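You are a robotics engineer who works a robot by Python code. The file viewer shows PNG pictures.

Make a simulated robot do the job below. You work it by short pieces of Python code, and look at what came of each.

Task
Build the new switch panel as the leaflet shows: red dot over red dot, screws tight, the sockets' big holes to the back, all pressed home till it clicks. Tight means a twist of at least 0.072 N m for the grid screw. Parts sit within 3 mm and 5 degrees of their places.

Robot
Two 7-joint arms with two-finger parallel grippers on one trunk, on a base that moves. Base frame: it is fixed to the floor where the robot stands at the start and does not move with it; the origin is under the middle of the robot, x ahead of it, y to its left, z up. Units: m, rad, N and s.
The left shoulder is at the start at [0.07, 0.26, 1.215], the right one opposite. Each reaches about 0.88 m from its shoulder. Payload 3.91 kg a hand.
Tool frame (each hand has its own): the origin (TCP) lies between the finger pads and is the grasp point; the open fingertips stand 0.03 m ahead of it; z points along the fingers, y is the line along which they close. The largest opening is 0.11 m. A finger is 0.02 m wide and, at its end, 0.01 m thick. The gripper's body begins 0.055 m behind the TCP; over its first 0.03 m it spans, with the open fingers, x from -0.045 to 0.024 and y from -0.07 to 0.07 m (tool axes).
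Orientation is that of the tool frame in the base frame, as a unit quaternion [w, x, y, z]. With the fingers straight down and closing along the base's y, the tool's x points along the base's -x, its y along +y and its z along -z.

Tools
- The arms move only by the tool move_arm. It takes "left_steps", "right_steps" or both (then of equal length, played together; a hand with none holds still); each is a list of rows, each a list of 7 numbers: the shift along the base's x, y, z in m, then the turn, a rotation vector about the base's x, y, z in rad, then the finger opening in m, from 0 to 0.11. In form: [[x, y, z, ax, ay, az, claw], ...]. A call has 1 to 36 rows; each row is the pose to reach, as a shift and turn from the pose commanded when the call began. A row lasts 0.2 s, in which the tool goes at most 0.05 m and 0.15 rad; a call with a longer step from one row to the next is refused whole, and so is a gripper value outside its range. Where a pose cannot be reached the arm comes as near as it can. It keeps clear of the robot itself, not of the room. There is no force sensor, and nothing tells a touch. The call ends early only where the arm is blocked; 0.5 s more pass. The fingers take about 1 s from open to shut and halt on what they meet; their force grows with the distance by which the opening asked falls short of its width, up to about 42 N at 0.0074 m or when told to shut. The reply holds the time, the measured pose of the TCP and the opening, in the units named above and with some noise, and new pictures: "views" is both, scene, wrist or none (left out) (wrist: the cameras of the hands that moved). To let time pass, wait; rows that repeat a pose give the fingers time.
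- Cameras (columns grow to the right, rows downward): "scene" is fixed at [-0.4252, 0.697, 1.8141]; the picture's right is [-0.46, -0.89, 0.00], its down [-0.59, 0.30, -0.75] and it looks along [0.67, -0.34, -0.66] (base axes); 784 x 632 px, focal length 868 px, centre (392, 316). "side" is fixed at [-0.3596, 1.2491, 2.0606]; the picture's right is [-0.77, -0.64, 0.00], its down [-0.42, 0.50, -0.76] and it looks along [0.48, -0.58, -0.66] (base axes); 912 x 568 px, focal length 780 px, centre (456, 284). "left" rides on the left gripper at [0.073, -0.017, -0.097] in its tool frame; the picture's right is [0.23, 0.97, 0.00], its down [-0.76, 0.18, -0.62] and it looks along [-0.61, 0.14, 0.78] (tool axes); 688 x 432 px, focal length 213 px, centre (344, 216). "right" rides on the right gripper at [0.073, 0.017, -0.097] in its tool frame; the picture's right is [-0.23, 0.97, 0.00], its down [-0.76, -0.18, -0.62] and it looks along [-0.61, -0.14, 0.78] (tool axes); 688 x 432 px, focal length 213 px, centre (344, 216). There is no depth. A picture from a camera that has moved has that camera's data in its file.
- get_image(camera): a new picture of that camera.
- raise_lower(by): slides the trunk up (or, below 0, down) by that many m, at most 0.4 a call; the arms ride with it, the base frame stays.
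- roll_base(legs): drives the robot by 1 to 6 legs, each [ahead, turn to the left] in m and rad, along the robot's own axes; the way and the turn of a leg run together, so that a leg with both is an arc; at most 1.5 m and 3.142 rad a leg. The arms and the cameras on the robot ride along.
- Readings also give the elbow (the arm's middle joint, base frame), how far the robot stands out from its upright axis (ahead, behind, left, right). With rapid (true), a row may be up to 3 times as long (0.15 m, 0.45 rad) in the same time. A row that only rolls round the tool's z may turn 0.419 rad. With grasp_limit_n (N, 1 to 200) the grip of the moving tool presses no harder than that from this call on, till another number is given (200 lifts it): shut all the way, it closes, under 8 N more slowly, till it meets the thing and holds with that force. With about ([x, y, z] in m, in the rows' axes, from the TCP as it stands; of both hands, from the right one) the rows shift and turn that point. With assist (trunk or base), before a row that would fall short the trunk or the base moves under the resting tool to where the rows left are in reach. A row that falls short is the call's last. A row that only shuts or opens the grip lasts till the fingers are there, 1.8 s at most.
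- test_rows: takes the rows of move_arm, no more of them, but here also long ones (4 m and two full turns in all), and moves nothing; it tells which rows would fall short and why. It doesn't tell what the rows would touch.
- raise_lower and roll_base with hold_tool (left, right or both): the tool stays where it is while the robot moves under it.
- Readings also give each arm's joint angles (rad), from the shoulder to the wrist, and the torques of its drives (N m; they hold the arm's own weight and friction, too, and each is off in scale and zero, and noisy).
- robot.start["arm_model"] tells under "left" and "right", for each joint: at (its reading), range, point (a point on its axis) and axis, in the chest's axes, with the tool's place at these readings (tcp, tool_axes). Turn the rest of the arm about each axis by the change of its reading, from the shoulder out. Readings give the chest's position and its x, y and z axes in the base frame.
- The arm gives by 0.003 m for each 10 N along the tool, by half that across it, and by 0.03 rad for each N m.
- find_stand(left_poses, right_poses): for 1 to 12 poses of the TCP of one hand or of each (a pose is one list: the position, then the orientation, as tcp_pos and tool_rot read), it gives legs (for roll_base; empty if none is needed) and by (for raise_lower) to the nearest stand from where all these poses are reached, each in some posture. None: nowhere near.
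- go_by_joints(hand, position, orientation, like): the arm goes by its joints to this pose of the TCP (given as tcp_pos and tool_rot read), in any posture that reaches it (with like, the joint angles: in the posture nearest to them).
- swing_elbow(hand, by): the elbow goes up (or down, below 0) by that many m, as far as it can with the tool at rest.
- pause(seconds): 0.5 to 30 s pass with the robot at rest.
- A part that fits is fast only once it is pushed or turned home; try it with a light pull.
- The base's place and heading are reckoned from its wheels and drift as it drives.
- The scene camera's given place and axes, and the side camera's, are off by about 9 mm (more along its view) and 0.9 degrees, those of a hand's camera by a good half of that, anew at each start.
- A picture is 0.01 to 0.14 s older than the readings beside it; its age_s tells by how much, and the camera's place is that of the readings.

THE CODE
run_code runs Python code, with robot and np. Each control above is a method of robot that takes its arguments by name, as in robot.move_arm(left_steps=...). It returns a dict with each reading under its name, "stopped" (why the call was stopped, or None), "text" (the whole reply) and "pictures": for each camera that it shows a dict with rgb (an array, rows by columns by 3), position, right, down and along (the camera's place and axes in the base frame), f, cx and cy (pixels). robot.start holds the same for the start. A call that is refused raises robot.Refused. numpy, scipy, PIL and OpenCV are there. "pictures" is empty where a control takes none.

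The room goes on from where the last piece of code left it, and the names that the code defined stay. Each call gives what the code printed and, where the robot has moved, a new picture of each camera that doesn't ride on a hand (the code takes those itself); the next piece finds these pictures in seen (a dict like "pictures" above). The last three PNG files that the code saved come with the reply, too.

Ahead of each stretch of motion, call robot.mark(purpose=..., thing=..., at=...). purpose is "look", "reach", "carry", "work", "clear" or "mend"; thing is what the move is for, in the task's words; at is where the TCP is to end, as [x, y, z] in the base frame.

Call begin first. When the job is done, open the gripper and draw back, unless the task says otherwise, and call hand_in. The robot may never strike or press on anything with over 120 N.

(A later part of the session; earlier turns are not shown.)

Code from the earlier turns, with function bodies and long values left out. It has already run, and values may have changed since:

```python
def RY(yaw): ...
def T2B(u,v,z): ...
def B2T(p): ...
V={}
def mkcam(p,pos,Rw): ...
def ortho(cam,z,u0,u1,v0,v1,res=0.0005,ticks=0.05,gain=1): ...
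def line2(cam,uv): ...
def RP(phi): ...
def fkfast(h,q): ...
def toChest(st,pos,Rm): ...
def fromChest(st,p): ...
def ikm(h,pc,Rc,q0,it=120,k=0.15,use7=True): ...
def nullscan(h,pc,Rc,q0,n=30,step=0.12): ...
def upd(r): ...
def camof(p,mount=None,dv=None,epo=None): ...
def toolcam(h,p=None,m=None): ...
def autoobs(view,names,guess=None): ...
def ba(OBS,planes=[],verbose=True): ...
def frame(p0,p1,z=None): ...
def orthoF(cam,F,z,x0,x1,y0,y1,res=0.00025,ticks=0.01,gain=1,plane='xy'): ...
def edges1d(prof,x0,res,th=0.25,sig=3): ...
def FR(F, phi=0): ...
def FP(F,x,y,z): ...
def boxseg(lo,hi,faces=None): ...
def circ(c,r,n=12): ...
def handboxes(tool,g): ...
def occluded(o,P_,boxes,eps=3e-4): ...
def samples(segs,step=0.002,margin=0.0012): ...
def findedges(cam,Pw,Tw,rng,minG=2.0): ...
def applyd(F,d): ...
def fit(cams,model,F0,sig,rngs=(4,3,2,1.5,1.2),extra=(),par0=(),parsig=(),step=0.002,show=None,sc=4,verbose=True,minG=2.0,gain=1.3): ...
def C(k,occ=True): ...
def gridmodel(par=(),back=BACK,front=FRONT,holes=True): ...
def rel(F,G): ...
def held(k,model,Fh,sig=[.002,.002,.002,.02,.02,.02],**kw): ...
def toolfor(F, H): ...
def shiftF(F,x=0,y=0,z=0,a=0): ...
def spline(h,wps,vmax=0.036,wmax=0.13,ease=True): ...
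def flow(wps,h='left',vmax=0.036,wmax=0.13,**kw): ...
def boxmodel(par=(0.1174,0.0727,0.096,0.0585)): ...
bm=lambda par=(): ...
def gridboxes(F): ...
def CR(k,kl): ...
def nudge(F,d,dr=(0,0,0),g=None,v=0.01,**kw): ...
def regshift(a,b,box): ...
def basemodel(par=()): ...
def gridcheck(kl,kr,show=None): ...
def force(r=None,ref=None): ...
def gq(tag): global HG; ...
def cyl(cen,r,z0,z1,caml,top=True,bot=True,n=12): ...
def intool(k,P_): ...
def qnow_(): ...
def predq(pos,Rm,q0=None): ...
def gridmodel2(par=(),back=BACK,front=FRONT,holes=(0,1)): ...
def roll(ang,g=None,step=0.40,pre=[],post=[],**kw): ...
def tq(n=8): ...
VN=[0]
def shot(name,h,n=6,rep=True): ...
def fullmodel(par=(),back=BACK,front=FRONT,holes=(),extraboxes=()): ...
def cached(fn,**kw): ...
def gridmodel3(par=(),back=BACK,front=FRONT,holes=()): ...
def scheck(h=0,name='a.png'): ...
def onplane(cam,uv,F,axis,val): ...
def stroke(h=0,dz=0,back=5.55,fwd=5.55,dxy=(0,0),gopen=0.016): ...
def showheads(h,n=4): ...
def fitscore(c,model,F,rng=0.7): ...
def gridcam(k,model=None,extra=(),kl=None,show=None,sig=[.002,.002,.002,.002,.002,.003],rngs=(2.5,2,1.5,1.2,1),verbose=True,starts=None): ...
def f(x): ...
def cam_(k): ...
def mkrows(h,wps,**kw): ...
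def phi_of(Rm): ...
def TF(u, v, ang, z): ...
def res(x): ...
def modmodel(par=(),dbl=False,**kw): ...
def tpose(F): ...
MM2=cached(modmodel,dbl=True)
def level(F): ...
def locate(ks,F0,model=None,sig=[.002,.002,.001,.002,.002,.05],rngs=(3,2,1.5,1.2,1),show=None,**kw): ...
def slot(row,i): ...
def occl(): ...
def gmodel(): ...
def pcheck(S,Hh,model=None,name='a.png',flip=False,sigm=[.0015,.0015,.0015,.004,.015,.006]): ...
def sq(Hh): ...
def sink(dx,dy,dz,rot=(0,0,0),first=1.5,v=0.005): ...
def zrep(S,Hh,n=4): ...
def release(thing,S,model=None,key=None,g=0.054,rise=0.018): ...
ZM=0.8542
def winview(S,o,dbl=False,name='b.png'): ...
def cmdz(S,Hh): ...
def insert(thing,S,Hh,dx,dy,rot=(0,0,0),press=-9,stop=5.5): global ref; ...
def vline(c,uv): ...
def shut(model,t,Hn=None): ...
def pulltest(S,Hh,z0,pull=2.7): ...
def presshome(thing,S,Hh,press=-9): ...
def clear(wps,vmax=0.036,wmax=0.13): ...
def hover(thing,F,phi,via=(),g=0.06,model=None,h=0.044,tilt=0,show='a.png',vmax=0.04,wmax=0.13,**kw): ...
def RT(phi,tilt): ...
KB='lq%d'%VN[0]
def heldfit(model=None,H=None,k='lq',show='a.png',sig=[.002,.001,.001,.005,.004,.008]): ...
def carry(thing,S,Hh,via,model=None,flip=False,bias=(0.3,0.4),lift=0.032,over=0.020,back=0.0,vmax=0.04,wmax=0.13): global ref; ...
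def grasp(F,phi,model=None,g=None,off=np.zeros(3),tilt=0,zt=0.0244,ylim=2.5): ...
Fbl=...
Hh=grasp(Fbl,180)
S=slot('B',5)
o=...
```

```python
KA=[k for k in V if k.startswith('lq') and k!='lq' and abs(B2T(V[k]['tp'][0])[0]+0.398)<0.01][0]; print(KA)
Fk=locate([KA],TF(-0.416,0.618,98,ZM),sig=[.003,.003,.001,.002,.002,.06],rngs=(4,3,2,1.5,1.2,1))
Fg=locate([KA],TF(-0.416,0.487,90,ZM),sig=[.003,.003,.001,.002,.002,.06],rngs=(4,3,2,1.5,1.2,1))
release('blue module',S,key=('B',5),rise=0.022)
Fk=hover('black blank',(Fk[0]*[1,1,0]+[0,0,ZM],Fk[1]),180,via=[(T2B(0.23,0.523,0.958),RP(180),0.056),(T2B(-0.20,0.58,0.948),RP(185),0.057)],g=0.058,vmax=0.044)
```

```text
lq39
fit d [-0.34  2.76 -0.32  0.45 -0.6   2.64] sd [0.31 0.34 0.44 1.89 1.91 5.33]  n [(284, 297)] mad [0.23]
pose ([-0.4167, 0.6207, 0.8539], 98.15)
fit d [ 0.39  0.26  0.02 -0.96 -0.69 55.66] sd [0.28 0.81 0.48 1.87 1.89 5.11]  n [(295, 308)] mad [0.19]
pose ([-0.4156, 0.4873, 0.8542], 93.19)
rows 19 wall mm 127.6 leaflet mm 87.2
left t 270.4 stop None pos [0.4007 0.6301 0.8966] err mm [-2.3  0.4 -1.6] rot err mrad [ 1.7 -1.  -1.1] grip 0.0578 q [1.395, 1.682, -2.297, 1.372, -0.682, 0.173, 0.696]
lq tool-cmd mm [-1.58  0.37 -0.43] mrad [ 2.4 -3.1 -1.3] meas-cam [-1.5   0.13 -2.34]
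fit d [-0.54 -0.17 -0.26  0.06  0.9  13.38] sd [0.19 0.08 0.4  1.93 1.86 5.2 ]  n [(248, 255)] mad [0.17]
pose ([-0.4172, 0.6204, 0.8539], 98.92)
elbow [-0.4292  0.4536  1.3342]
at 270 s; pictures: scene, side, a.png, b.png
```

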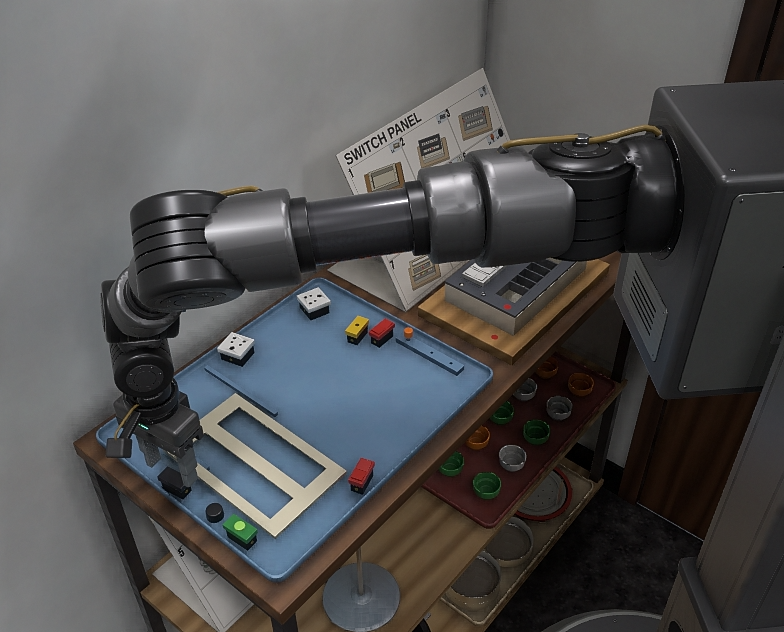

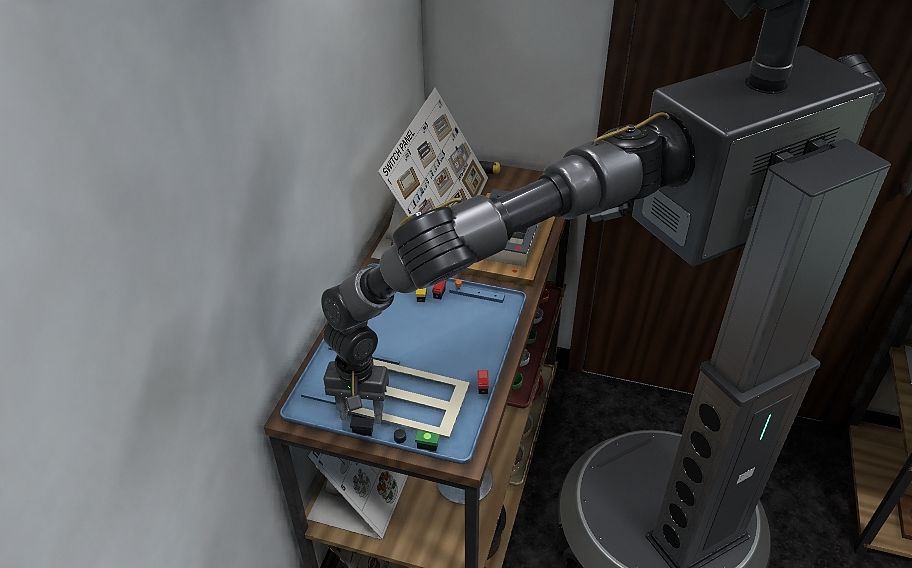

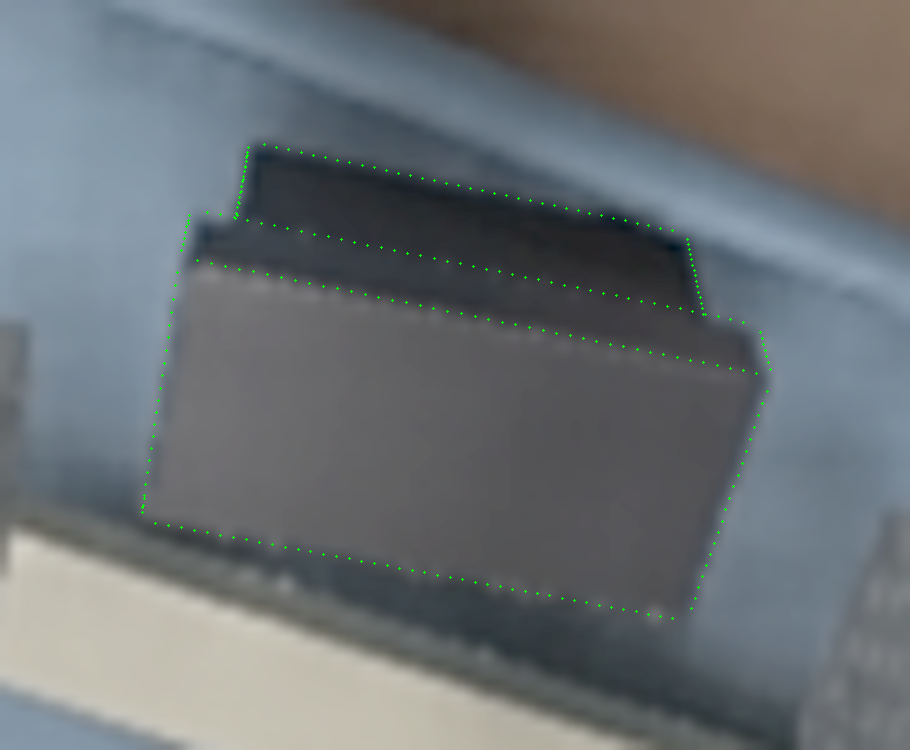

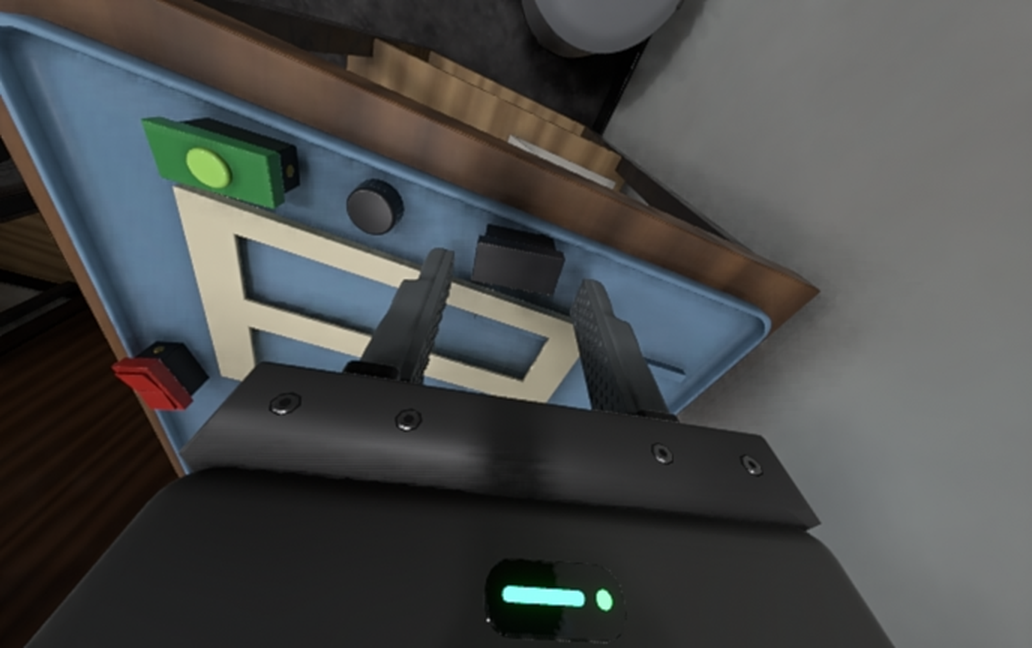

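```python
KK='lq%d'%VN[0]
Hh=grasp(Fk,180)
S=slot('B',6)
o=carry('black blank',S,Hh,[(T2B(-0.33,0.60,0.938),RP(187)),(T2B(0.0,0.54,0.968),RP(183)),(T2B(0.26,0.519,0.976),RP(180))],flip=True,bias=(0.3,0.6),over=0.024,vmax=0.044)
winview(S,o)
```

```text
left t 271.4 stop None pos [0.4016 0.6304 0.8793] err mm [-1.   0.4  0.8] rot err mrad [2.7 0.8 1.7] grip 0.0578 q [1.356, 1.623, -2.379, 1.337, -0.564, 0.208, 0.771]
fit d [-1.06 -0.48  0.32 -0.1   0.86  2.42] sd [0.19 0.08 0.35 1.93 1.85 5.23]  n [(245, 254)] mad [0.19]
pose ([-0.4182, 0.6198, 0.8543], 99.06)
in tool [ 0.26 -0.07 25.21]
left t 272.5 stop None pos [0.4017 0.6309 0.8792] err mm [-0.9  0.9  0.7] rot err mrad [2.7 0.8 3.4] grip 0.0427 q [1.354, 1.62, -2.381, 1.332, -0.56, 0.213, 0.773]
fit d [-0.17  0.15  0.66  0.33  0.24  0.98] sd [0.25 0.14 0.47 4.66 3.07 4.97]  n [(184, 194)] mad [0.15]
held at [ 0.1  -0.15 24.54] rot [ 0.3 -0.2 -1. ]
rows 22 wall mm 127.4 leaflet mm 102.4
left t 277.8 stop None pos [ 0.6097 -0.1039  0.9466] err mm [-0.8 -0.2  0.6] rot err mrad [-1.6 -2.7 -0.4] grip 0.0427 q [1.438, 0.07, -1.95, 0.808, -1.19, 0.164, 1.573]
elbow [0.1208 0.4628 1.2926]
lq grid seen at [ 0.9   0.81  0.07  0.43  1.51 -2.04] score 385
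rq grid seen at [-0.92  0.85 -0.64 -0.94  0.74 -2.95] score 771
fit d [-0.82 -0.04 -1.94  0.32  4.83 -2.28] sd [0.16 0.13 0.28 3.8  4.51 4.15]  n [(158, 197), (110, 129)] mad [0.17, 0.34]
via hand [-0.03 -0.11 23.47] | both: top [ 0.79 -0.06 21.53] bottom [ 1.05 -0.02] rot [ 1.4 -9.2 -4. ] | cmd [ 0.32  0.61 23.2 ] F [0. 0. 0.]
at 278 s; pictures: scene, side, a.png, b.png
```

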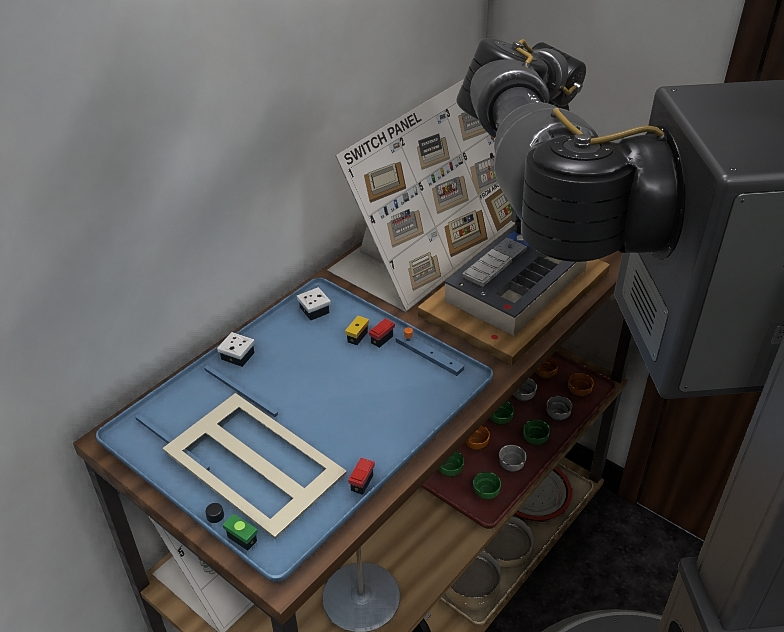

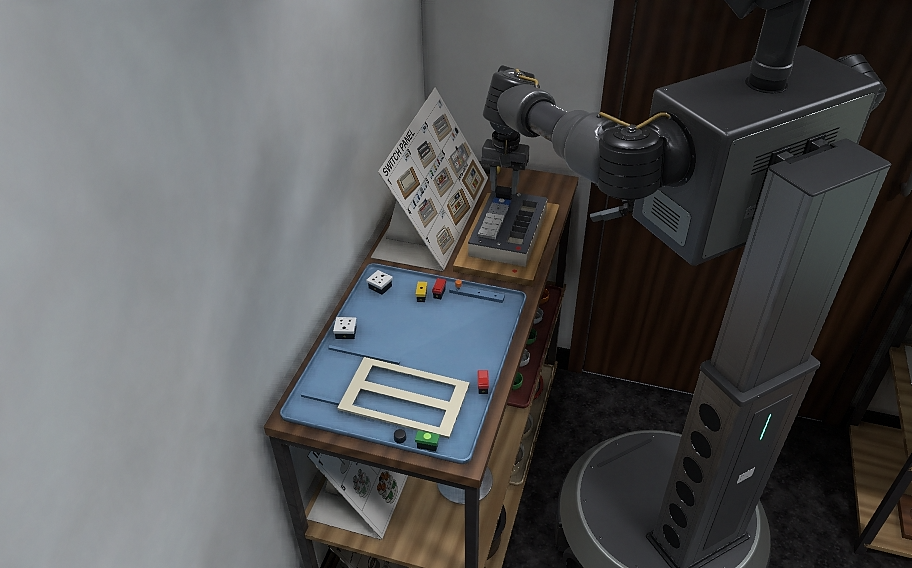

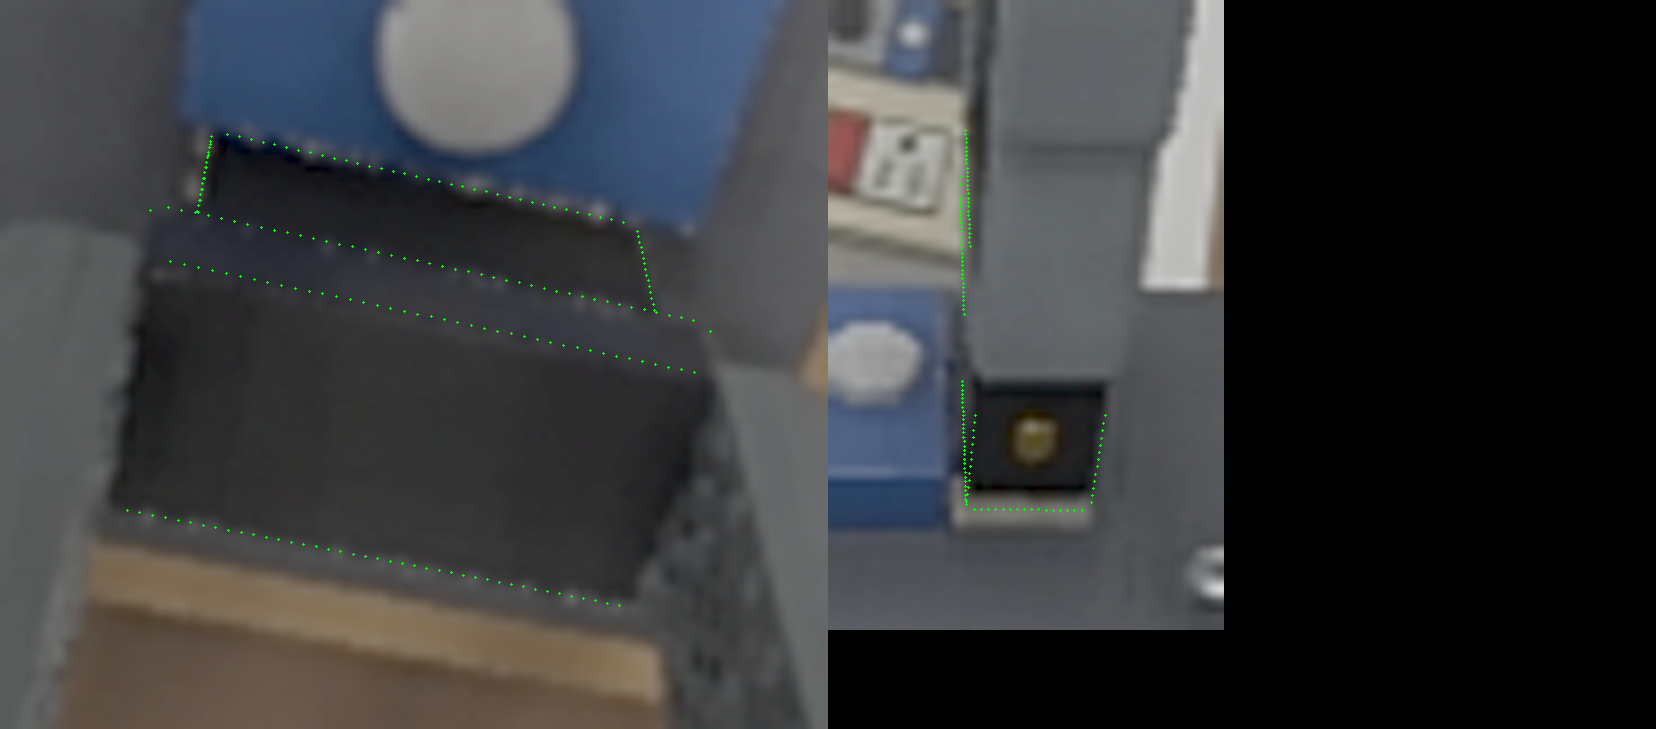

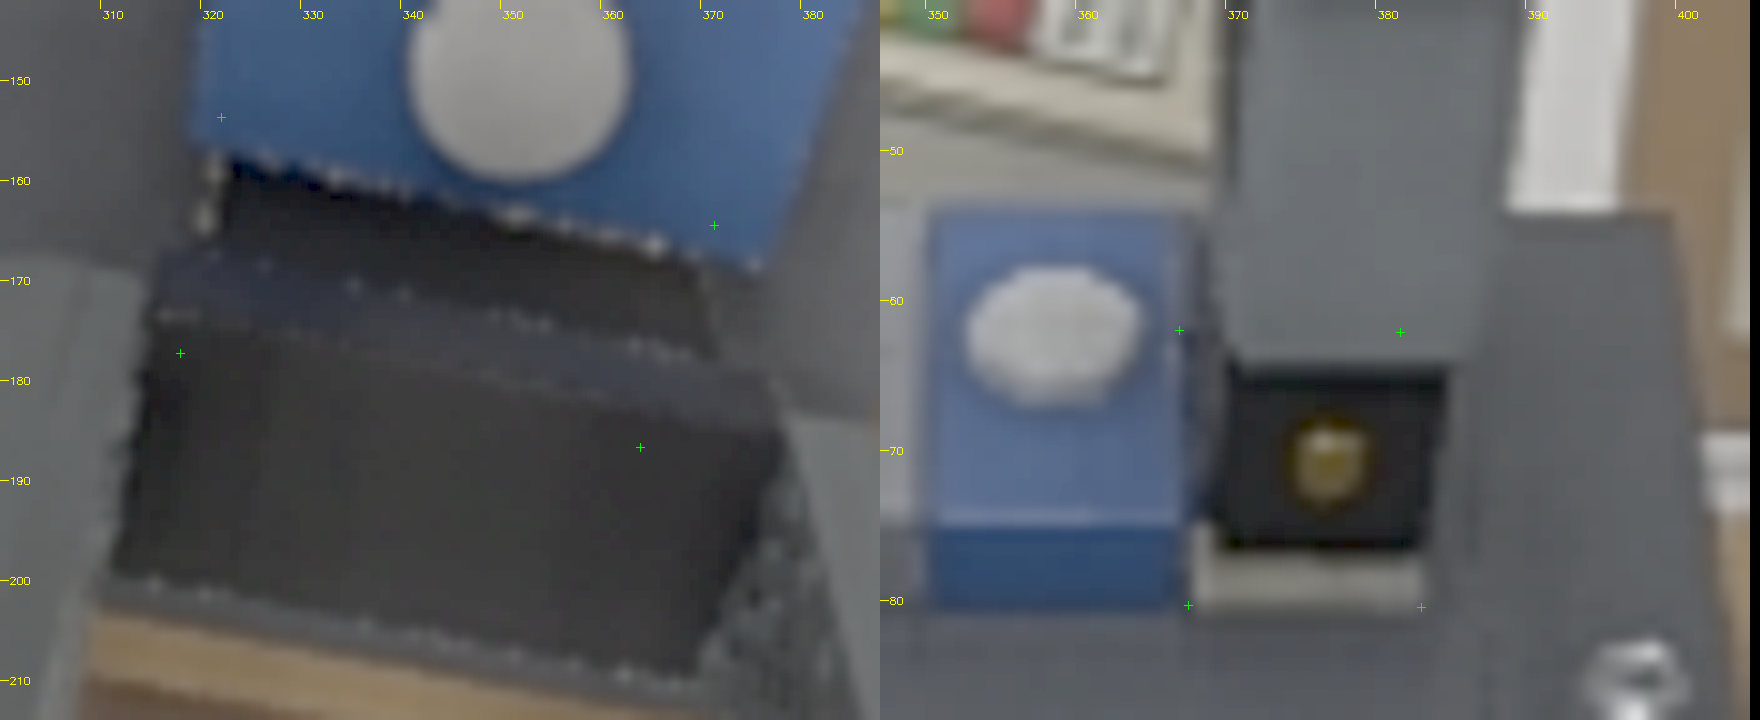

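```python
insert('black blank',S,Hh,-0.1,0.1)
```

```text
left t 279.0 stop None pos [ 0.6102 -0.103   0.9311] err mm [-0.4  0.6  2.8] rot err mrad [-7.2 -3.8 -0.5] grip 0.0427 q [1.408, 0.058, -1.962, 0.768, -1.164, 0.164, 1.553]
  top read [-0.6   0.64  7.64] cmd [0.22 0.71 5.5 ] F [ 1.2 -2.3  1.8] w 0.0427
  top read [-0.13  1.38  0.25] cmd [ 0.22  0.71 -9.  ] F [-2.4  1.1 16.1] w 0.0427
  top read [0.77 1.39 0.23] cmd [0.22 0.71 2.88] F [-2.3 -0.8 -4.3] w 0.0427
at 281 s; pictures: scene, side, a.png
```

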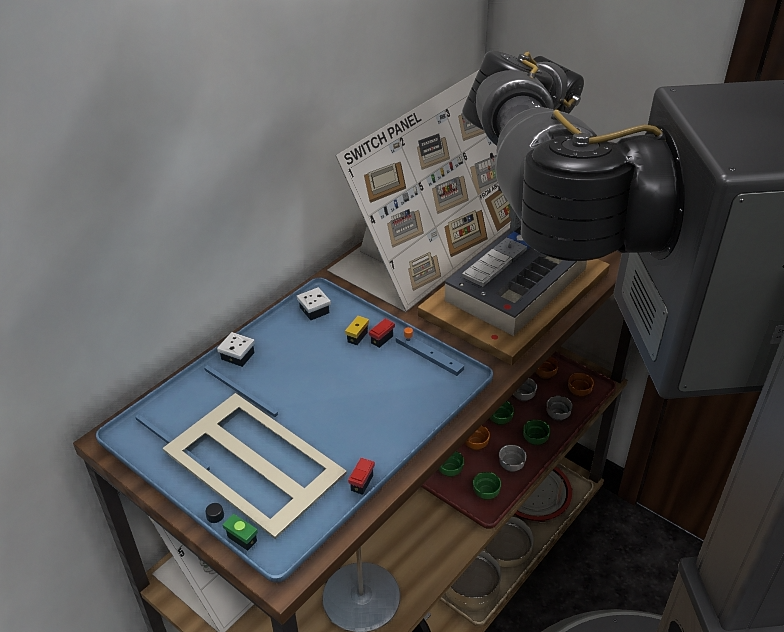

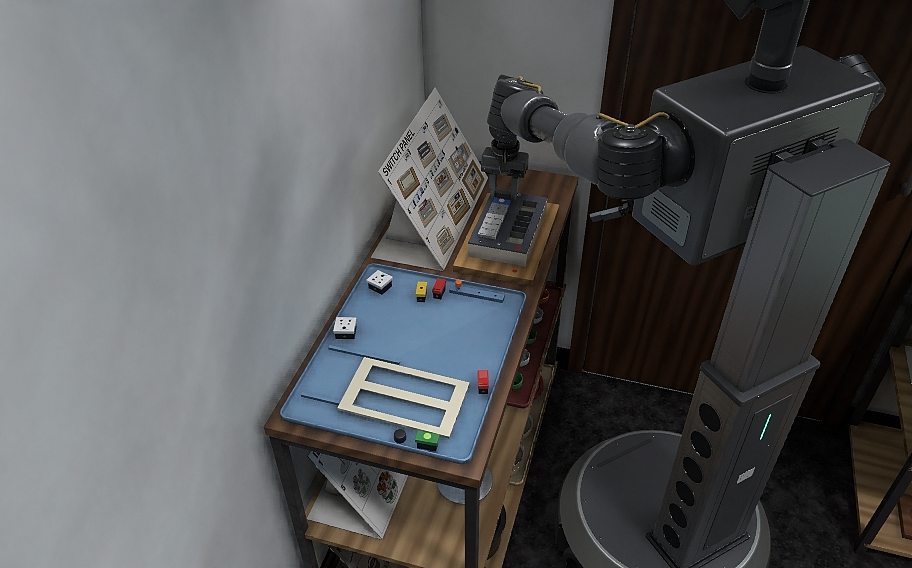

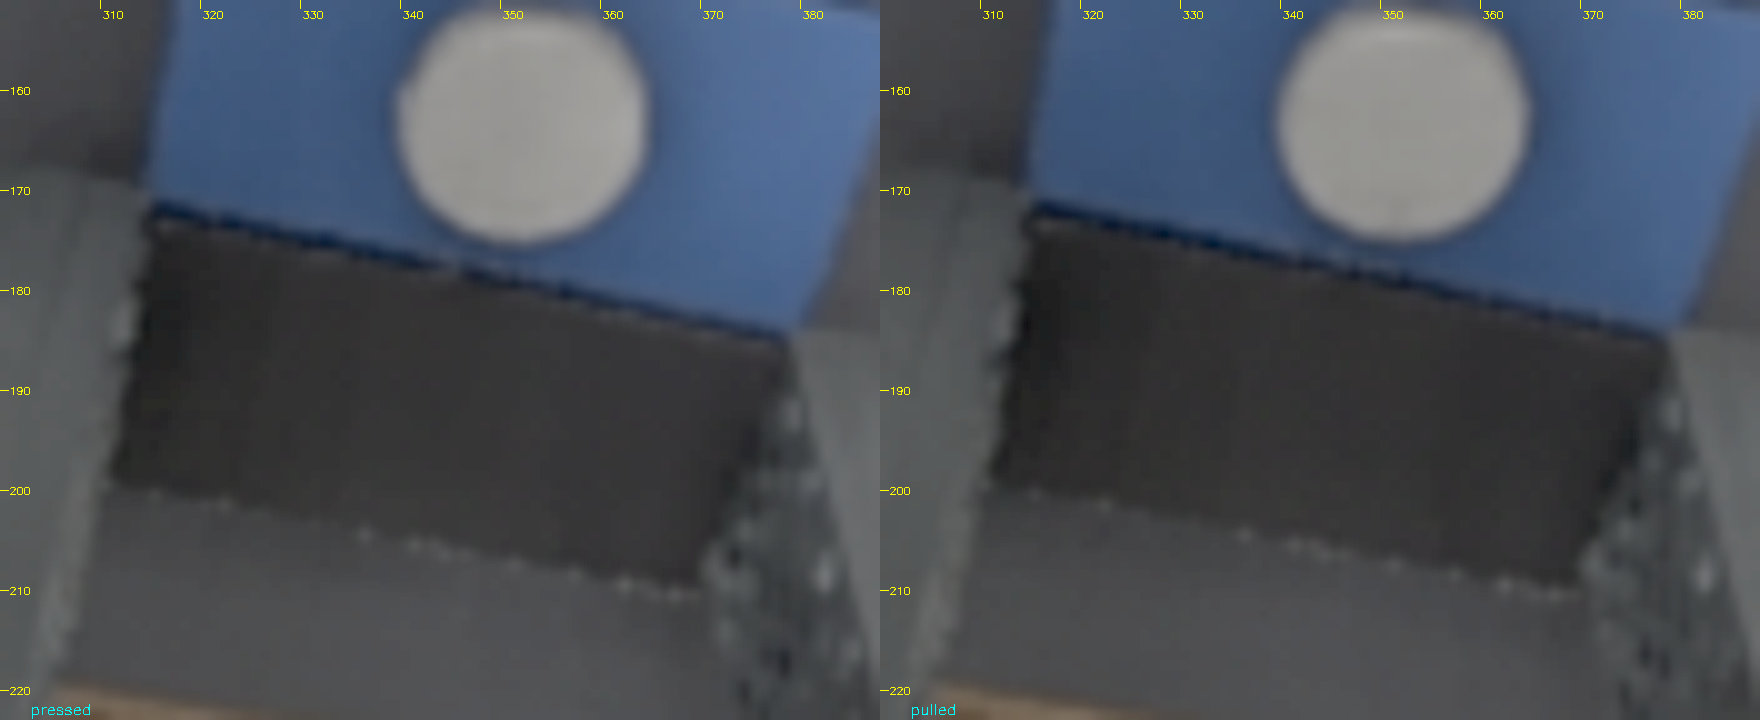

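```python
release('black blank',S,key=('B',6),rise=0.022)
FsA=locate([KB],TF(-0.1705,0.7556,194.2,ZM),MM2,sig=[.002,.002,.001,.002,.002,.03],rngs=(2,1.5,1.2,1))
FsA=hover('socket',(FsA[0]*[1,1,0]+[0,0,ZM],FsA[1]),180,via=[(T2B(0.25,0.522,0.958),RP(183),0.056),(T2B(0.02,0.56,0.953),RT(222,-2),0.057),(T2B(-0.135,0.69,0.935),RT(264,-5),0.058)],g=0.058,model=MM2,tilt=-6,vmax=0.044,wmax=0.14)
```

```text
fit d [ 0.22  0.    0.62 -1.76 -0.92 -3.55] sd [0.14 0.12 0.22 1.79 1.66 2.78]  n [(386, 393)] mad [0.12]
pose ([-0.1706, 0.7558, 0.8548], -166.0)
rows 17 wall mm 15.8 leaflet mm 79.0
left t 285.9 stop None pos [0.623  0.4571 0.897 ] err mm [-0.2  0.8 -1.1] rot err mrad [ 0.6 -0.7 -0.2] grip 0.0574 q [1.213, 1.168, -1.799, 1.114, -0.951, 0.021, 2.601]
lq tool-cmd mm [-0.15  0.05 -0.86] mrad [-2.4 -0.1 -2.5] meas-cam [-0.04  1.51 -0.42]
fit d [ 0.12  0.24 -0.03 -0.69 -0.52 -0.82] sd [0.13 0.06 0.25 1.91 1.75 2.86]  n [(299, 299)] mad [0.13]
pose ([-0.1708, 0.7559, 0.8542], -166.05)
elbow [-0.2691  0.5561  1.2845]
at 286 s; pictures: scene, side, a.png, b.png
```

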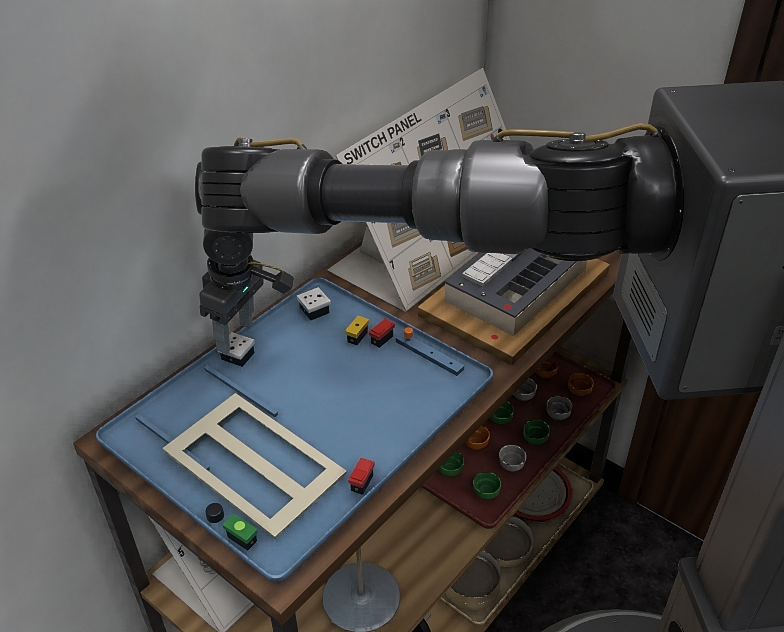

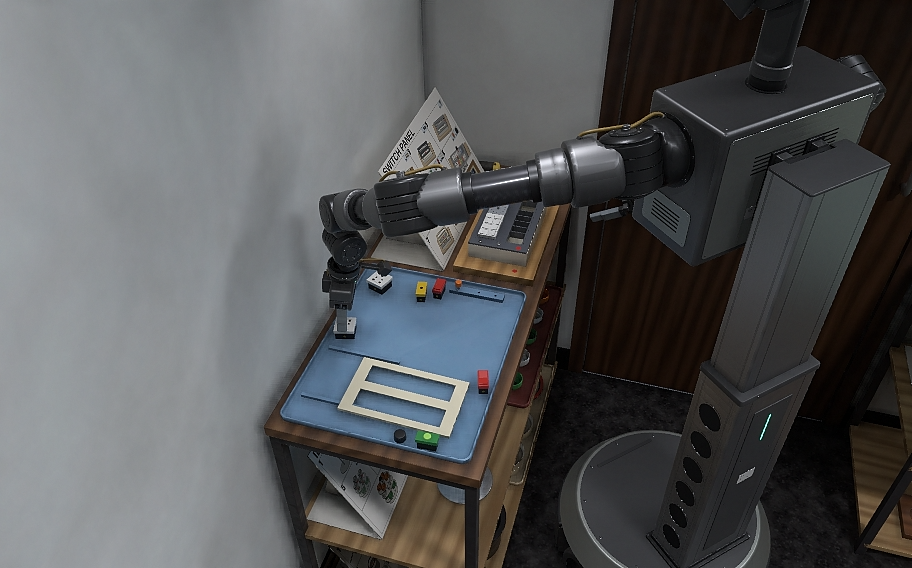

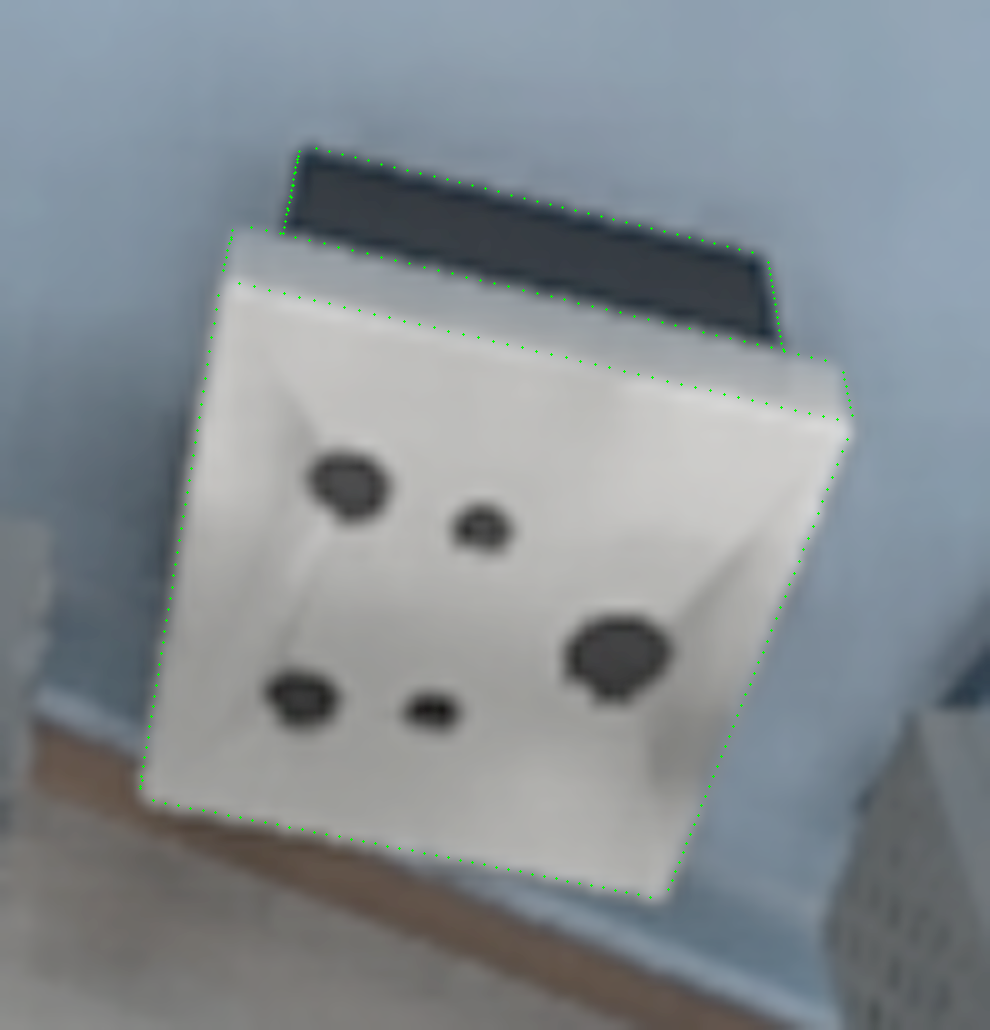

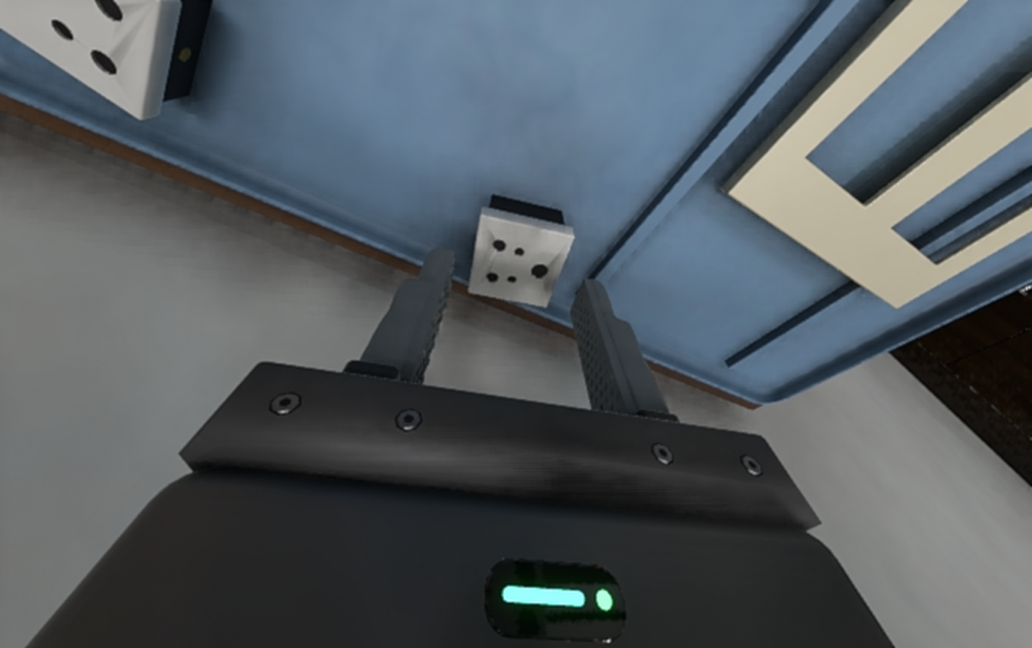

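```python
Hh=grasp(FsA,180,MM2,tilt=-6,zt=0.0247)
S=slot('F',0)
o=carry('socket',S,Hh,[(T2B(-0.125,0.67,0.938),RT(268,-6)),(T2B(0.03,0.505,0.96),RT(218,-6)),(T2B(0.13,0.457,0.965),RT(190,-6))],model=MM2,flip=True,bias=(0.0,0.5),back=0.004,over=0.018,wmax=0.14)
winview(S,o,dbl=True)
```

```text
left t 286.9 stop None pos [0.6228 0.4581 0.8788] err mm [-0.2  1.6 -0.2] rot err mrad [ 0.7 -0.7 -1.2] grip 0.0574 q [1.166, 1.14, -1.799, 1.065, -0.908, 0.038, 2.592]
fit d [ 0.5  -0.37  0.02 -0.42 -0.51  4.  ] sd [0.13 0.06 0.23 1.9  1.73 2.94]  n [(292, 294)] mad [0.16]
pose ([-0.1706, 0.7564, 0.8542], -165.82)
in tool [ 0.21 -0.77 25.17]
left t 288.2 stop None pos [0.6227 0.4564 0.879 ] err mm [-0.3 -0.1  0. ] rot err mrad [-1.8  0.6 -1.3] grip 0.0424 q [1.168, 1.138, -1.798, 1.061, -0.911, 0.04, 2.59]
fit d [ 0.3   0.16 -0.27  2.51  2.92  0.07] sd [0.15 0.09 0.25 3.9  2.63 3.58]  n [(240, 241)] mad [0.15]
held at [ 0.53 -0.16 25.4 ] rot [ 2.5 -2.9 -0.3]
rows 17 wall mm 17.5 leaflet mm 117.0
left t 292.3 stop None pos [0.4897 0.0091 0.9475] err mm [0.3 0.4 0.9] rot err mrad [ 0.4 -0.5 -1.5] grip 0.0424 q [1.386, 0.56, -1.819, 1.813, -1.171, -0.278, 1.99]
elbow [-0.0359  0.5596  1.2879]
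lq grid seen at [-0.4   0.86  0.12 -2.32 -1.44 -0.88] score 290
rq grid seen at [-0.75  0.66 -0.92 -1.43  0.69 -2.25] score 650
fit d [-0.29  0.   -0.48  0.02  5.02  4.26] sd [0.05 0.07 0.09 2.96 3.06 2.86]  n [(233, 237), (259, 269)] mad [0.15, 0.31]
via hand [ 0.38  0.62 24.32] | both: top [ 0.67  0.62 23.83] bottom [0.78 0.64] rot [ 0.6 -3.9  2.7] | cmd [ 0.02  0.51 23.2 ] F [0. 0. 0.]
at 292 s; pictures: scene, side, a.png, b.png
```

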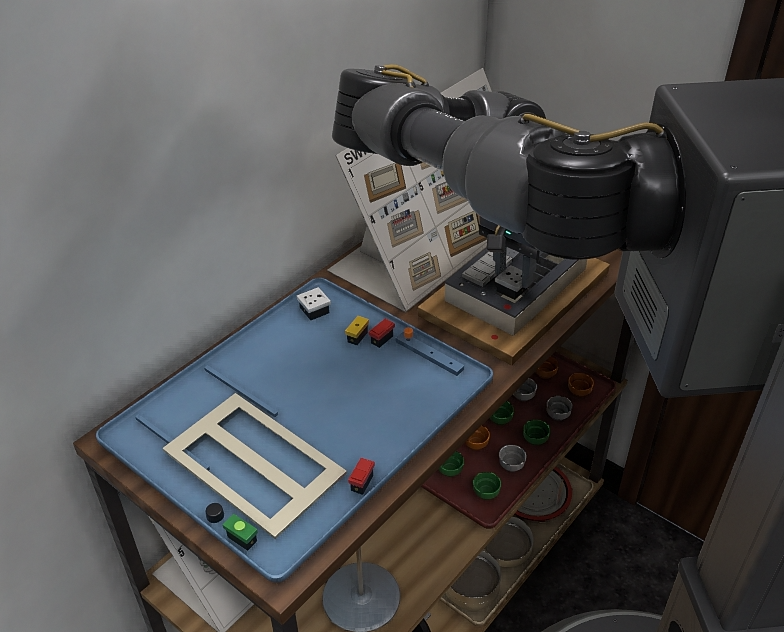

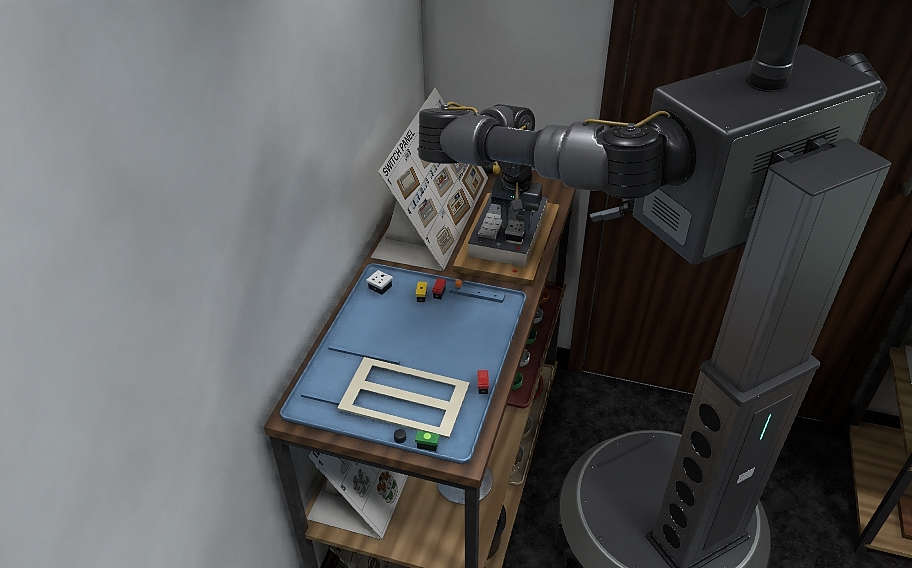

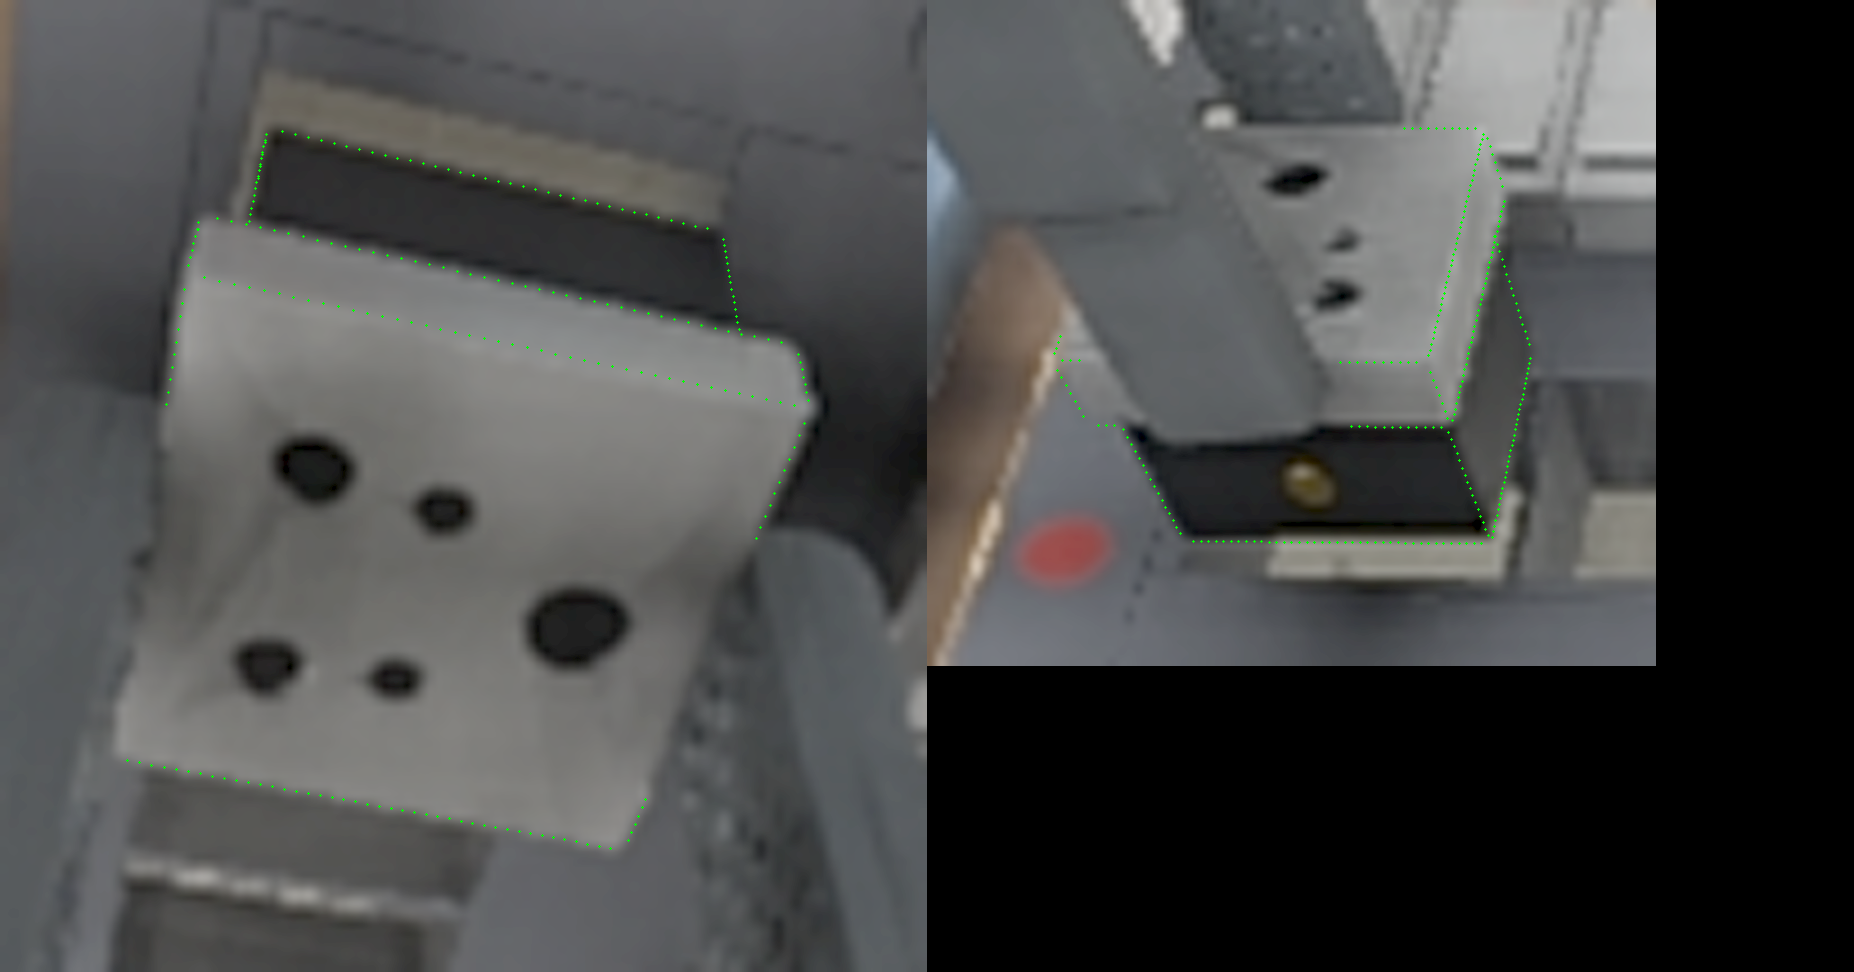

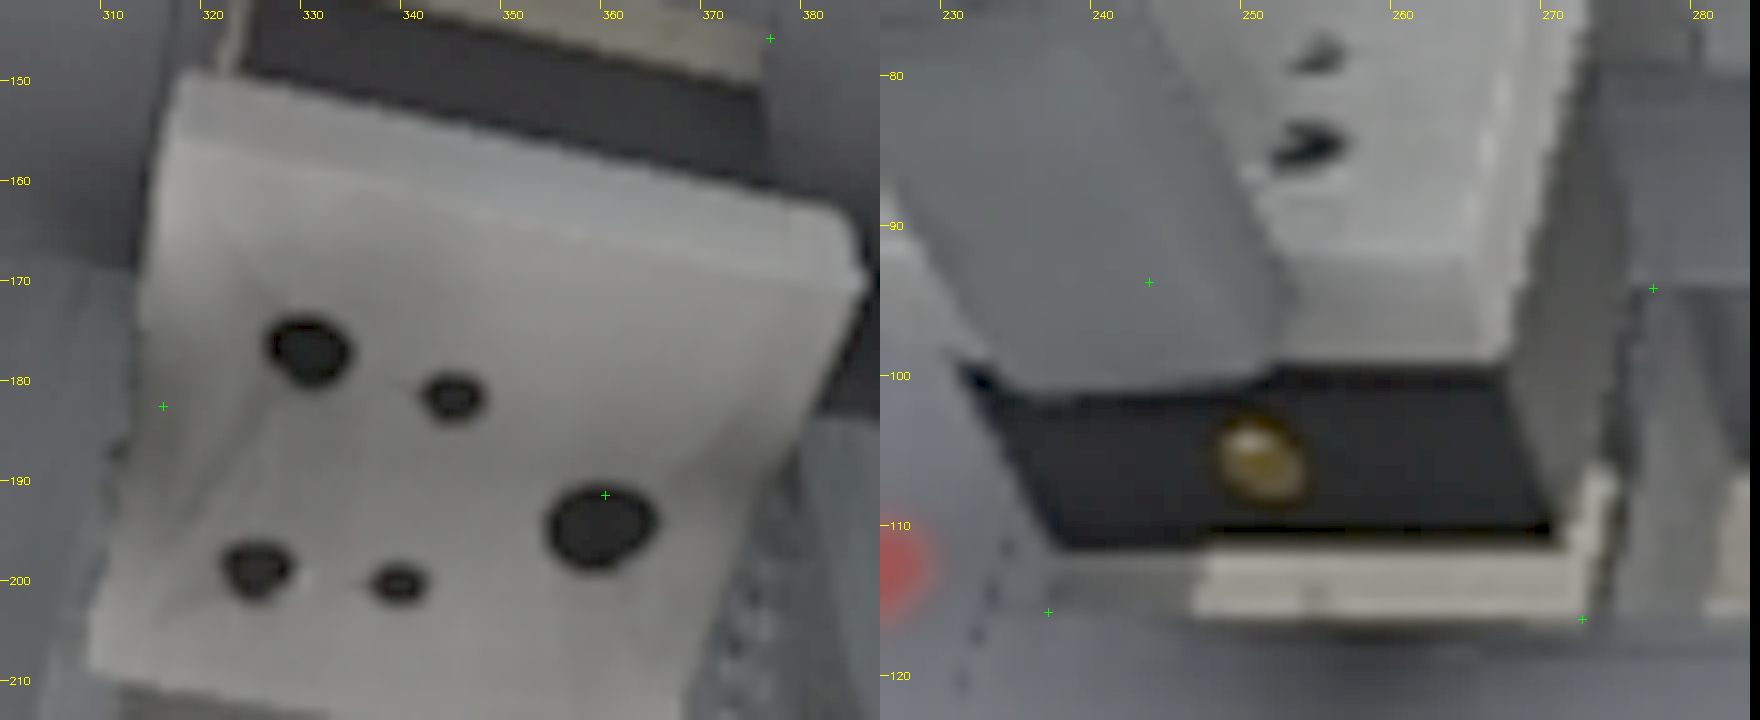

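```python
insert('socket',S,Hh,-0.5,-0.45,press=-10)
```

```text
left t 293.5 stop None pos [0.4888 0.0089 0.9284] err mm [-0.  -0.1 -0.5] rot err mrad [-1.3  0.6 -1.6] grip 0.0424 q [1.349, 0.552, -1.827, 1.78, -1.143, -0.298, 1.958]
  top read [-0.55  0.66  5.9 ] cmd [-0.48  0.06  5.5 ] F [-0.2  0.8  0.1] w 0.0424
  top read [-1.29  0.92  1.48] cmd [ -0.48   0.06 -10.  ] F [-0.7  2.9 22. ] w 0.0424
  top read [-0.63  1.39  4.55] cmd [-0.48  0.06  3.73] F [-0.5  0.3 -0.8] w 0.0424
at 295 s; pictures: scene, side, a.png
```

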